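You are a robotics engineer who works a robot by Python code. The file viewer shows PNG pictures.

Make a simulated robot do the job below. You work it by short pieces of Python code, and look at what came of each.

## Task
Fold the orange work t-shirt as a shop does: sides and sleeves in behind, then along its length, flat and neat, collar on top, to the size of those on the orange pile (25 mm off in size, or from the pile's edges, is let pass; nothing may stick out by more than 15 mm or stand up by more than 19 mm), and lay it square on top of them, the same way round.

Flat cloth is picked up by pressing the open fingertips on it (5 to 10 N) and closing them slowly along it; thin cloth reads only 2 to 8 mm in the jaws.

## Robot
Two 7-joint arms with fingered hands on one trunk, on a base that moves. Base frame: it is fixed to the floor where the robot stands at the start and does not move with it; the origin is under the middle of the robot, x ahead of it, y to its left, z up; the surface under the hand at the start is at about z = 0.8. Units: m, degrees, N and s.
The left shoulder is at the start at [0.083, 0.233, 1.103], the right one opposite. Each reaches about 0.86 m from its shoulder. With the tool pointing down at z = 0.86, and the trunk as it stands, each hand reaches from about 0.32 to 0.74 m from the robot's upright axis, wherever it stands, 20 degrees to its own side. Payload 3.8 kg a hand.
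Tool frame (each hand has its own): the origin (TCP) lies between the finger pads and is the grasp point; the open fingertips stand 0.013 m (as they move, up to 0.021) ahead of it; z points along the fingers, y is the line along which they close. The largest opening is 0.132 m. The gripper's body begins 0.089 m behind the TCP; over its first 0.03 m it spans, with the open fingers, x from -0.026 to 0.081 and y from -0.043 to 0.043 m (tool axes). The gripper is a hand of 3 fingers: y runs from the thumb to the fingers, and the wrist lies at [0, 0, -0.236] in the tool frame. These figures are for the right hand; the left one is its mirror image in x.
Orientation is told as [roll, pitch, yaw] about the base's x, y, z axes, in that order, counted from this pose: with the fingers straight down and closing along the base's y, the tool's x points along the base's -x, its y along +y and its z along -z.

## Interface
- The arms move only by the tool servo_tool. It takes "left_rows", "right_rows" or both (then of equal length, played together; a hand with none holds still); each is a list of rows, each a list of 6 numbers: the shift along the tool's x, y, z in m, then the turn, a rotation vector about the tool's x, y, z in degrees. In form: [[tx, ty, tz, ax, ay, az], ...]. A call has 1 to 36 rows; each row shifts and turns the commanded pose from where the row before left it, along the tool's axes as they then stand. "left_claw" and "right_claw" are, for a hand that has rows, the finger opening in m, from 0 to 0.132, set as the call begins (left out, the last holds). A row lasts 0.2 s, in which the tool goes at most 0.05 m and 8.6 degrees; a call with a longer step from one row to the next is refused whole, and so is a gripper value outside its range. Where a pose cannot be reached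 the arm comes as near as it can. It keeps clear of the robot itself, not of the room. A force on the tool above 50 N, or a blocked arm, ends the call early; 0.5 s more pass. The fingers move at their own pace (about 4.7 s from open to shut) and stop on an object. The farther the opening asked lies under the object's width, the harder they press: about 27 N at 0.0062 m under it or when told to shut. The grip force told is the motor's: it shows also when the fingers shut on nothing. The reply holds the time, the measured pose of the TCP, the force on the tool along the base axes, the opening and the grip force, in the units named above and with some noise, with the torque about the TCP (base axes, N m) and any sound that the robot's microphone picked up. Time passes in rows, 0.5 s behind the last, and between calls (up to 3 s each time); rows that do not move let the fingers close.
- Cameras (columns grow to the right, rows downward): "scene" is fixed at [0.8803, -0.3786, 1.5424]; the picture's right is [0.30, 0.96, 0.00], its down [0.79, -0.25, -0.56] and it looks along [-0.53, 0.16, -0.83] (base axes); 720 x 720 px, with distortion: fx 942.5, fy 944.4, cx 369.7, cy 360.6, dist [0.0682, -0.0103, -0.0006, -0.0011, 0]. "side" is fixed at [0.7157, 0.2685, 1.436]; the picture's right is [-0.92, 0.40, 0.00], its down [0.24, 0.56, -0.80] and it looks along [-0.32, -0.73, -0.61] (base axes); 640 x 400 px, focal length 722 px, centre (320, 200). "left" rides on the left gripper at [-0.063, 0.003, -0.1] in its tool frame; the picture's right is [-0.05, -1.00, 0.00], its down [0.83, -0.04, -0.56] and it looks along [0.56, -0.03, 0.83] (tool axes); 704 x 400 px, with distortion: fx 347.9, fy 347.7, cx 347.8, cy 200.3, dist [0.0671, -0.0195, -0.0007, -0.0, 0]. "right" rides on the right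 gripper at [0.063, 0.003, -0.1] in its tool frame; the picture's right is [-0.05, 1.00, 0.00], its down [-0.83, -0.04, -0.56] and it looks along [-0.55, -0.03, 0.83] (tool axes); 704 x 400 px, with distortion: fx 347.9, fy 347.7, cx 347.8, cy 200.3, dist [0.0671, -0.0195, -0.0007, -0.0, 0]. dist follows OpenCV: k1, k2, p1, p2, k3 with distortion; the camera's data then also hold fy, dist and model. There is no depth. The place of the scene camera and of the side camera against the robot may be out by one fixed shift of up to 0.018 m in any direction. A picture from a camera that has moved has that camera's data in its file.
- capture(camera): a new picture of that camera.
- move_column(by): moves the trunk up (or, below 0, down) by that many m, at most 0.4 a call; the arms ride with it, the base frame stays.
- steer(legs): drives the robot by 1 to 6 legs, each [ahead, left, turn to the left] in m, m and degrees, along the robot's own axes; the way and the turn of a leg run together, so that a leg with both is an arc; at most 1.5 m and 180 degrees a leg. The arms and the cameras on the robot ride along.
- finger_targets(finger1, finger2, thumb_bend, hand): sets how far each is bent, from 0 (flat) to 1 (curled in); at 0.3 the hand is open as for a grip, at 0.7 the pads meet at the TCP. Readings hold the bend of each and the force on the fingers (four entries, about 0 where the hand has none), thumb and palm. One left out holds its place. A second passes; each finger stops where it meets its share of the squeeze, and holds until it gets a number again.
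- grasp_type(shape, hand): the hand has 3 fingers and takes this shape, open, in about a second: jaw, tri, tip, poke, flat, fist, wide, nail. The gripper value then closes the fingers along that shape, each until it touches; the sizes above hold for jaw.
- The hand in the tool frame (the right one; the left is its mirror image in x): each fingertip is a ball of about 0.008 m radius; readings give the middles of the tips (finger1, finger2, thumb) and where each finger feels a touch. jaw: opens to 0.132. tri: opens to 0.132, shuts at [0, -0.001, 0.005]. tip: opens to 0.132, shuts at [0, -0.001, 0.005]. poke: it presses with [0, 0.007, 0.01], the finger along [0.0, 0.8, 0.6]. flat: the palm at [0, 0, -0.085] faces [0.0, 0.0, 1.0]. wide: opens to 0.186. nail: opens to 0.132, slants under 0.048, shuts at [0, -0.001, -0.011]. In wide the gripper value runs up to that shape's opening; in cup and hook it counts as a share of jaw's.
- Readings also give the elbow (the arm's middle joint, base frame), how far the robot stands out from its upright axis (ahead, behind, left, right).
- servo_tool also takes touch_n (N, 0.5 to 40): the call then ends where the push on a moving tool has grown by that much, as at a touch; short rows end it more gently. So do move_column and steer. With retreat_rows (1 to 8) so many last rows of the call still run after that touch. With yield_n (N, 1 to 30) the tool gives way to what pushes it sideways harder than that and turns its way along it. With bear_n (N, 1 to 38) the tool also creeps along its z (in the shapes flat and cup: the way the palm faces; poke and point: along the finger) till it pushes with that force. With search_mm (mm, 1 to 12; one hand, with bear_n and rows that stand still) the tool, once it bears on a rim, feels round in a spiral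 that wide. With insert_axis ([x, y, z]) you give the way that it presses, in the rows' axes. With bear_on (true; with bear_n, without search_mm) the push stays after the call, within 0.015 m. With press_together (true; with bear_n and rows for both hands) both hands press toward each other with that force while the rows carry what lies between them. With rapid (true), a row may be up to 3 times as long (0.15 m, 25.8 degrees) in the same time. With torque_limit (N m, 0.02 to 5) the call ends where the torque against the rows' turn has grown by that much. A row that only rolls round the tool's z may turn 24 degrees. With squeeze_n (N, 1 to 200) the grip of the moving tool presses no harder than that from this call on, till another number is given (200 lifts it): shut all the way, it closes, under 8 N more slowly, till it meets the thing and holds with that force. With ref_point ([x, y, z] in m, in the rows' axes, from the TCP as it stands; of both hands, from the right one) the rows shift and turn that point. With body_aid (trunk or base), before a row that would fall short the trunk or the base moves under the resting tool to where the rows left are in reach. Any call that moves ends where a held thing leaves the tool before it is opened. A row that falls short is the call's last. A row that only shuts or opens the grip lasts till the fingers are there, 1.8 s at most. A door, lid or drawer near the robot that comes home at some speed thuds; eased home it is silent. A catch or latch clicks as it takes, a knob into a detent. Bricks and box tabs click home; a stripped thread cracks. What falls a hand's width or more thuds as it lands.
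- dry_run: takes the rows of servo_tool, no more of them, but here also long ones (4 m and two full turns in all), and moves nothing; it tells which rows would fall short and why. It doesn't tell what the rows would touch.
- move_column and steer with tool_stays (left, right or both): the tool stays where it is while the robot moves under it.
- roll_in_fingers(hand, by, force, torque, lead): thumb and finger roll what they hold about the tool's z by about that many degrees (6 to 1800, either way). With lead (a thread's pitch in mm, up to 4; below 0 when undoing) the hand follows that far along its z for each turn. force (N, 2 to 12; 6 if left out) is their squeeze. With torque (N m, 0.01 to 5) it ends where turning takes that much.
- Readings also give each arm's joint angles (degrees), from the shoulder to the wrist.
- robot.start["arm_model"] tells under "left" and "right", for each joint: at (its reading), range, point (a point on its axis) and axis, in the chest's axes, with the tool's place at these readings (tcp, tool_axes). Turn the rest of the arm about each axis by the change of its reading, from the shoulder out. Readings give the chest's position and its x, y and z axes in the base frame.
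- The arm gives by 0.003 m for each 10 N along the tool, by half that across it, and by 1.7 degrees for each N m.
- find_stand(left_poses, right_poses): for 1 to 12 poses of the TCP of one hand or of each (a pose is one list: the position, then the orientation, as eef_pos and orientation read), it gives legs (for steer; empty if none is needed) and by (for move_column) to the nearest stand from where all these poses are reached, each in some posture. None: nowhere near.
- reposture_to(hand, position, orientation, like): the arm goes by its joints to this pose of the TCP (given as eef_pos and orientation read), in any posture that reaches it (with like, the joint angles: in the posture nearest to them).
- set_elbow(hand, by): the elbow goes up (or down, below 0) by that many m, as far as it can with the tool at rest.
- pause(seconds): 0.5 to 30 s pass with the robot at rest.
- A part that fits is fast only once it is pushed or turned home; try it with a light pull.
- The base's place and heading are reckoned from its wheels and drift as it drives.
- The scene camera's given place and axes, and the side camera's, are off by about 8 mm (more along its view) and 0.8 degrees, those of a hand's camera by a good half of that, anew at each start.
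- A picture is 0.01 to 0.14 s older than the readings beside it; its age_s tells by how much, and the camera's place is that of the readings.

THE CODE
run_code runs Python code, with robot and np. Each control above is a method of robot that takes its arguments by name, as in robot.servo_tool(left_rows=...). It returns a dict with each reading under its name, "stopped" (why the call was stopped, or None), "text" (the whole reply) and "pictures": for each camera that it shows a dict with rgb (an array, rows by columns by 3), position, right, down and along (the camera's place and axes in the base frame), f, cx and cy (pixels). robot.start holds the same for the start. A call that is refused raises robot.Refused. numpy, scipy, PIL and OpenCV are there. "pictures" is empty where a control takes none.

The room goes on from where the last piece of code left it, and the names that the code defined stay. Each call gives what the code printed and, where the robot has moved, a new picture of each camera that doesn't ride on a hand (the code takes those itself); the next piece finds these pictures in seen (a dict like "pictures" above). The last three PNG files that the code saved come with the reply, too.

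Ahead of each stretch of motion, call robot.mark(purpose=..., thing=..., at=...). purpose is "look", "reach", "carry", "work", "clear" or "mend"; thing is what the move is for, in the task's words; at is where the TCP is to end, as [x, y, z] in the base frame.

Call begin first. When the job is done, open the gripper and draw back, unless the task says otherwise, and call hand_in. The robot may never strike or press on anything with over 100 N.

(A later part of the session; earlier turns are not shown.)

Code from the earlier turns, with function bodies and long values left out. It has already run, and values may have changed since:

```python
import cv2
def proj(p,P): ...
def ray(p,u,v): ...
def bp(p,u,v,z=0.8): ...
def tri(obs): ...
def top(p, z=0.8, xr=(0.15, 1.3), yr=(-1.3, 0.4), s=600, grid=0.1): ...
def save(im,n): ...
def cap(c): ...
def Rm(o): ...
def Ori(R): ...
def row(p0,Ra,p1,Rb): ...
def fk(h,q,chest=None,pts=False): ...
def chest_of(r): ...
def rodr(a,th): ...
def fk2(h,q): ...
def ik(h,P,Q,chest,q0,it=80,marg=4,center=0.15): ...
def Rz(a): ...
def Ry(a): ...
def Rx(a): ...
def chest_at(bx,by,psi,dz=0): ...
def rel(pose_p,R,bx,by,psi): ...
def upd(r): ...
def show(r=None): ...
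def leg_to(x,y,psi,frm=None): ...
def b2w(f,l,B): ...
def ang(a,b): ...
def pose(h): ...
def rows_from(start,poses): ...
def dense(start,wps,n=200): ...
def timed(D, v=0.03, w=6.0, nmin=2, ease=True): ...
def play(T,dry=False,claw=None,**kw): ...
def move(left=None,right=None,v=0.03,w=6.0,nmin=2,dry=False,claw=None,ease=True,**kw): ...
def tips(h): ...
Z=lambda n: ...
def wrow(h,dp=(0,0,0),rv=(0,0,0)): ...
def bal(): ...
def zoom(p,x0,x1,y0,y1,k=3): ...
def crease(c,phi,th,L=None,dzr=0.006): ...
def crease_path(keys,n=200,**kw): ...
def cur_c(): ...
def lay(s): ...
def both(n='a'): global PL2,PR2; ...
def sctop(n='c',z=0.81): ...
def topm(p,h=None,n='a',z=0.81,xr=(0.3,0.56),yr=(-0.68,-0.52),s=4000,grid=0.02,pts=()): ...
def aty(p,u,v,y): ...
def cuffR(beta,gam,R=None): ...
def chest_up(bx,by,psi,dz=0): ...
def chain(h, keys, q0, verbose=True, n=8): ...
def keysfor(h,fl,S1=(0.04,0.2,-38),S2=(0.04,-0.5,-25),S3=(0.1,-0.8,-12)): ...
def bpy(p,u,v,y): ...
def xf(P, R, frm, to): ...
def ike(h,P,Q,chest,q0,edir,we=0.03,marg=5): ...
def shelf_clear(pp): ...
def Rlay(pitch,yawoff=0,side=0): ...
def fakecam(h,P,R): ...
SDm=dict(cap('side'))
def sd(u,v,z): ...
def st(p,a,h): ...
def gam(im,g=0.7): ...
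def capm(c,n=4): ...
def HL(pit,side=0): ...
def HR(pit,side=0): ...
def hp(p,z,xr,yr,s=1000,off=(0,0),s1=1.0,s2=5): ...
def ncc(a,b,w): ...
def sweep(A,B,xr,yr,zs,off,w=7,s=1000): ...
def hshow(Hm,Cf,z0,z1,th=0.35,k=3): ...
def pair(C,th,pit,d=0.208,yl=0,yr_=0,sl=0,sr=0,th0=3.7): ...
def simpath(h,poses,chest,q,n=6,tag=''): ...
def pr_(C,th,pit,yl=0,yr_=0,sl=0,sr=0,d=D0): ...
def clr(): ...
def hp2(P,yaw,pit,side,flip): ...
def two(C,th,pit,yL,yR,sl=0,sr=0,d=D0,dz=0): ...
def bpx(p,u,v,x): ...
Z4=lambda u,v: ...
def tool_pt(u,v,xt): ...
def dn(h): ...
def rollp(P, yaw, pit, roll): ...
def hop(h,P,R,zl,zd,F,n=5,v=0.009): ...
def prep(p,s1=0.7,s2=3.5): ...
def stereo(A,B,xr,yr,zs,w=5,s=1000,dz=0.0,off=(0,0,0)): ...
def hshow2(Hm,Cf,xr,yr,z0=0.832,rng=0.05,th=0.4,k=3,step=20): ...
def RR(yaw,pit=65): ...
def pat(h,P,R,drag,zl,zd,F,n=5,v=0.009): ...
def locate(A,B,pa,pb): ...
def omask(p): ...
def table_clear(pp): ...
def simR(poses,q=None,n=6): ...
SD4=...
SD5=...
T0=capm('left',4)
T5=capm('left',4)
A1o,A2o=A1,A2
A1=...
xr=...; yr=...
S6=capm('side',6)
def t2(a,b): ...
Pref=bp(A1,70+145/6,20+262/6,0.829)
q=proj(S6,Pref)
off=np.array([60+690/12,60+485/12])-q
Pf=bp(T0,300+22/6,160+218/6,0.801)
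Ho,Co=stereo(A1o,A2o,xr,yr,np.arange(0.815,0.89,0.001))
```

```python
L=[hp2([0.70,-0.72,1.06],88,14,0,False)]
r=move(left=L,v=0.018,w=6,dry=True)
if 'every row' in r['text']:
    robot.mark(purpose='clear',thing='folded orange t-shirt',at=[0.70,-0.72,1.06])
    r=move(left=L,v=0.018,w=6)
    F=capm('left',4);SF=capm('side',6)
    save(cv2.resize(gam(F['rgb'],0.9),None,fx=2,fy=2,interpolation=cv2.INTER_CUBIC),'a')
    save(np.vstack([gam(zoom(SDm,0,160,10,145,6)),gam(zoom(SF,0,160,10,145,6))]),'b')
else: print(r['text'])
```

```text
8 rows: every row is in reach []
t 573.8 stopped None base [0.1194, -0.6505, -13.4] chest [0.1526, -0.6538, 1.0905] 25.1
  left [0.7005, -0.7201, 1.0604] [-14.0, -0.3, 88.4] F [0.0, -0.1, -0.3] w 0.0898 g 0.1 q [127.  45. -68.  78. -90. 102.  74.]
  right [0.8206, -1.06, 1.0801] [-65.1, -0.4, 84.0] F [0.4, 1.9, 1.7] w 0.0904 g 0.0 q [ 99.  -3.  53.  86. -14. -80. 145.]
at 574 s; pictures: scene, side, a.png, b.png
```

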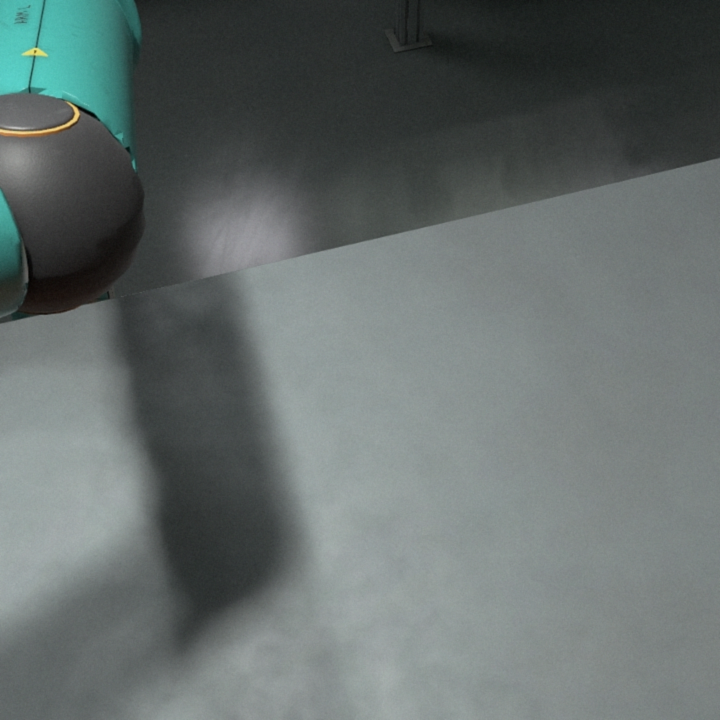

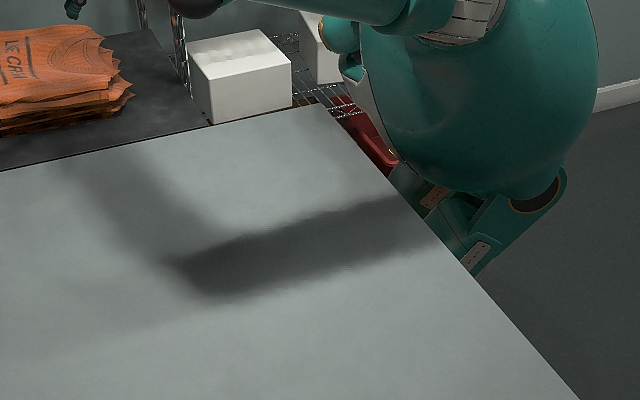

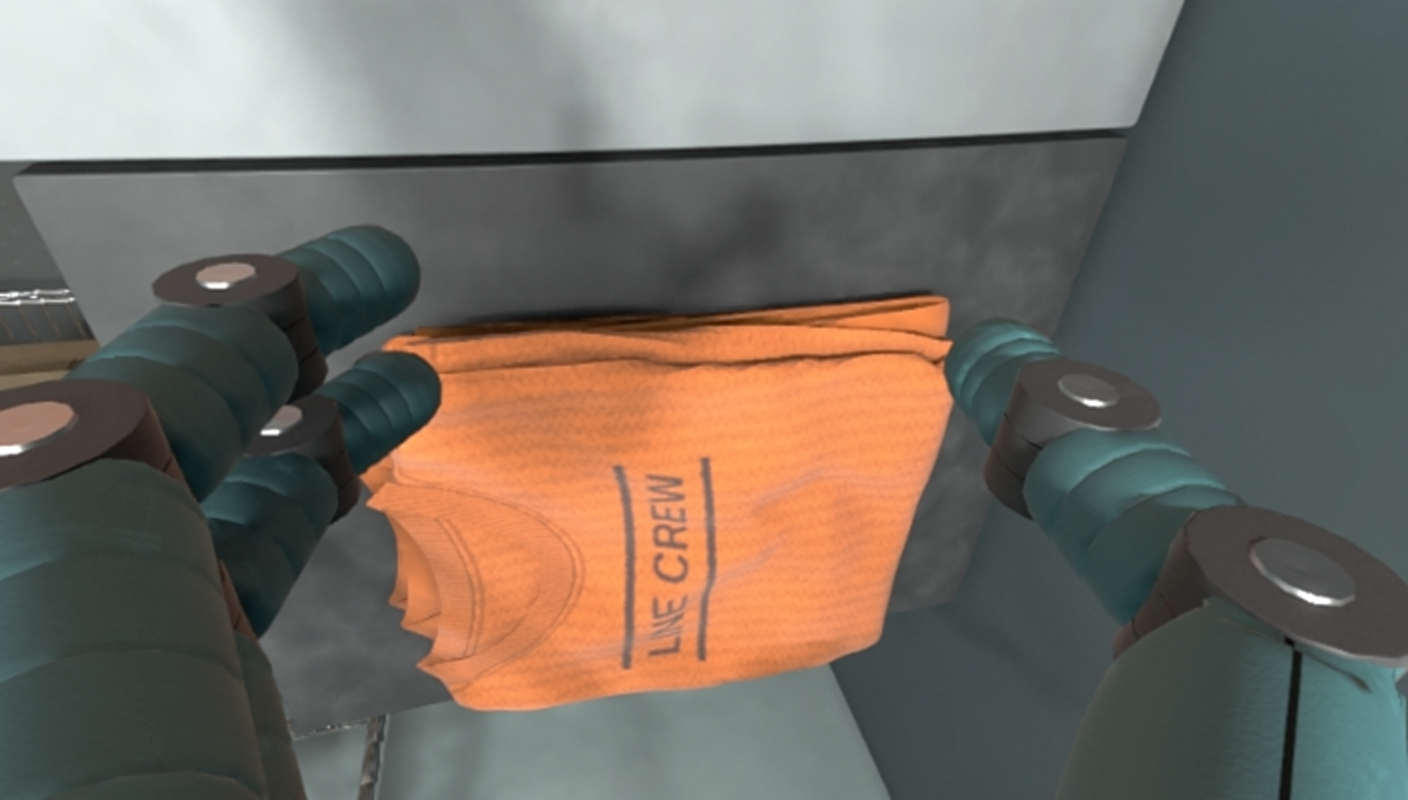

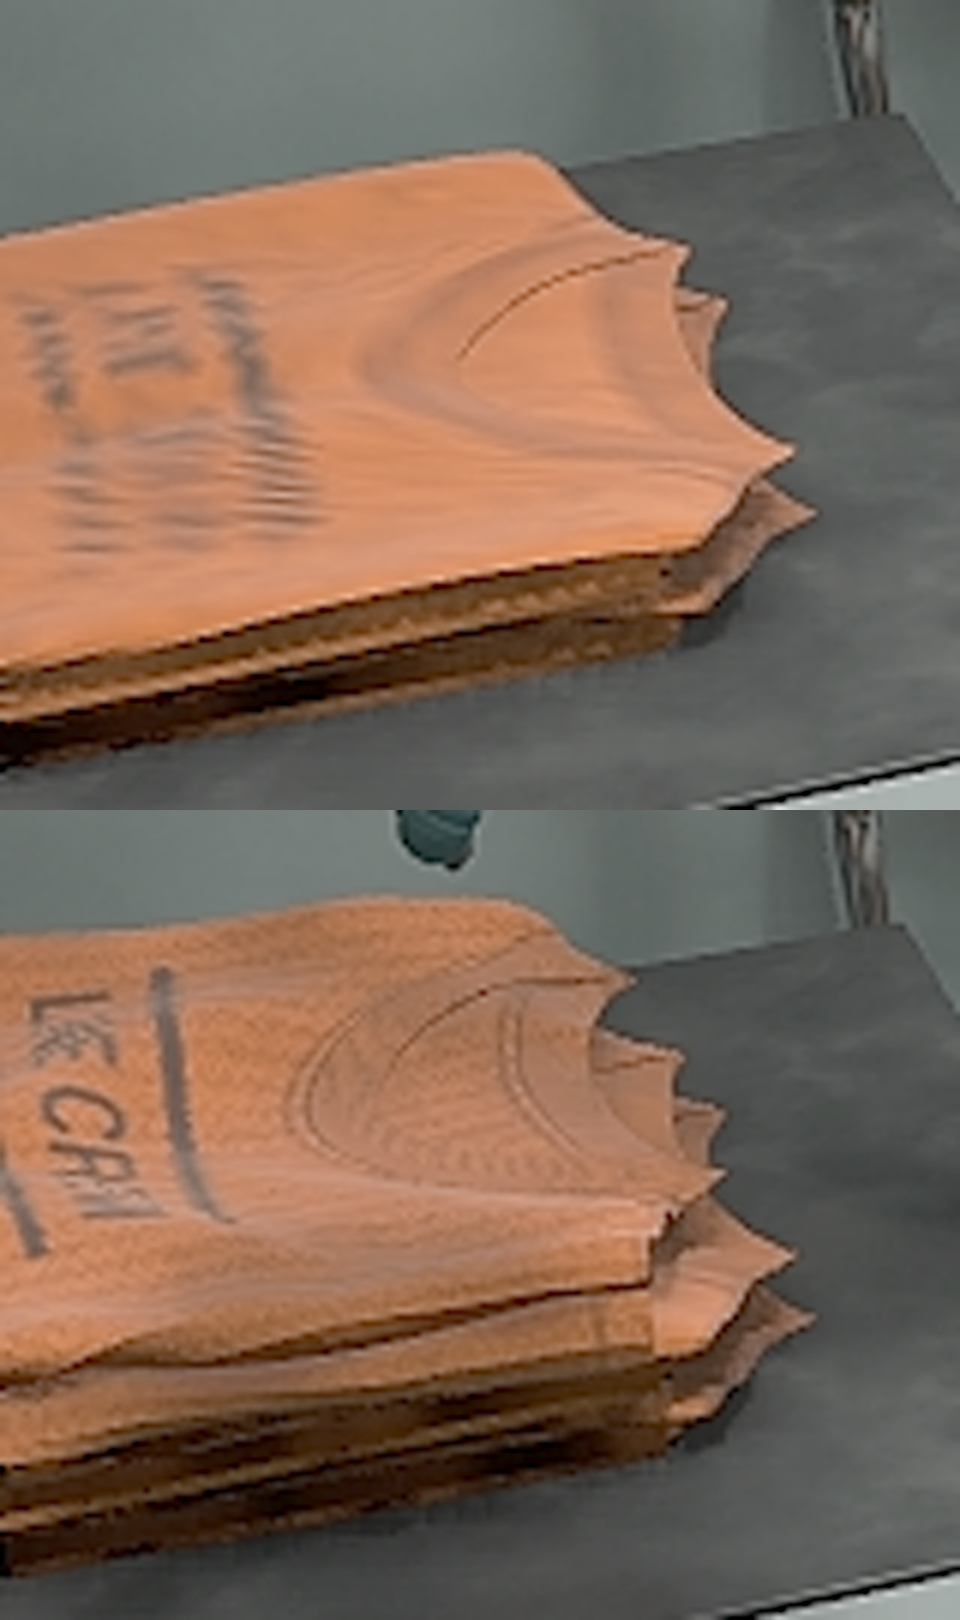

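Request:
hand_in()

```text
Handed in.
```

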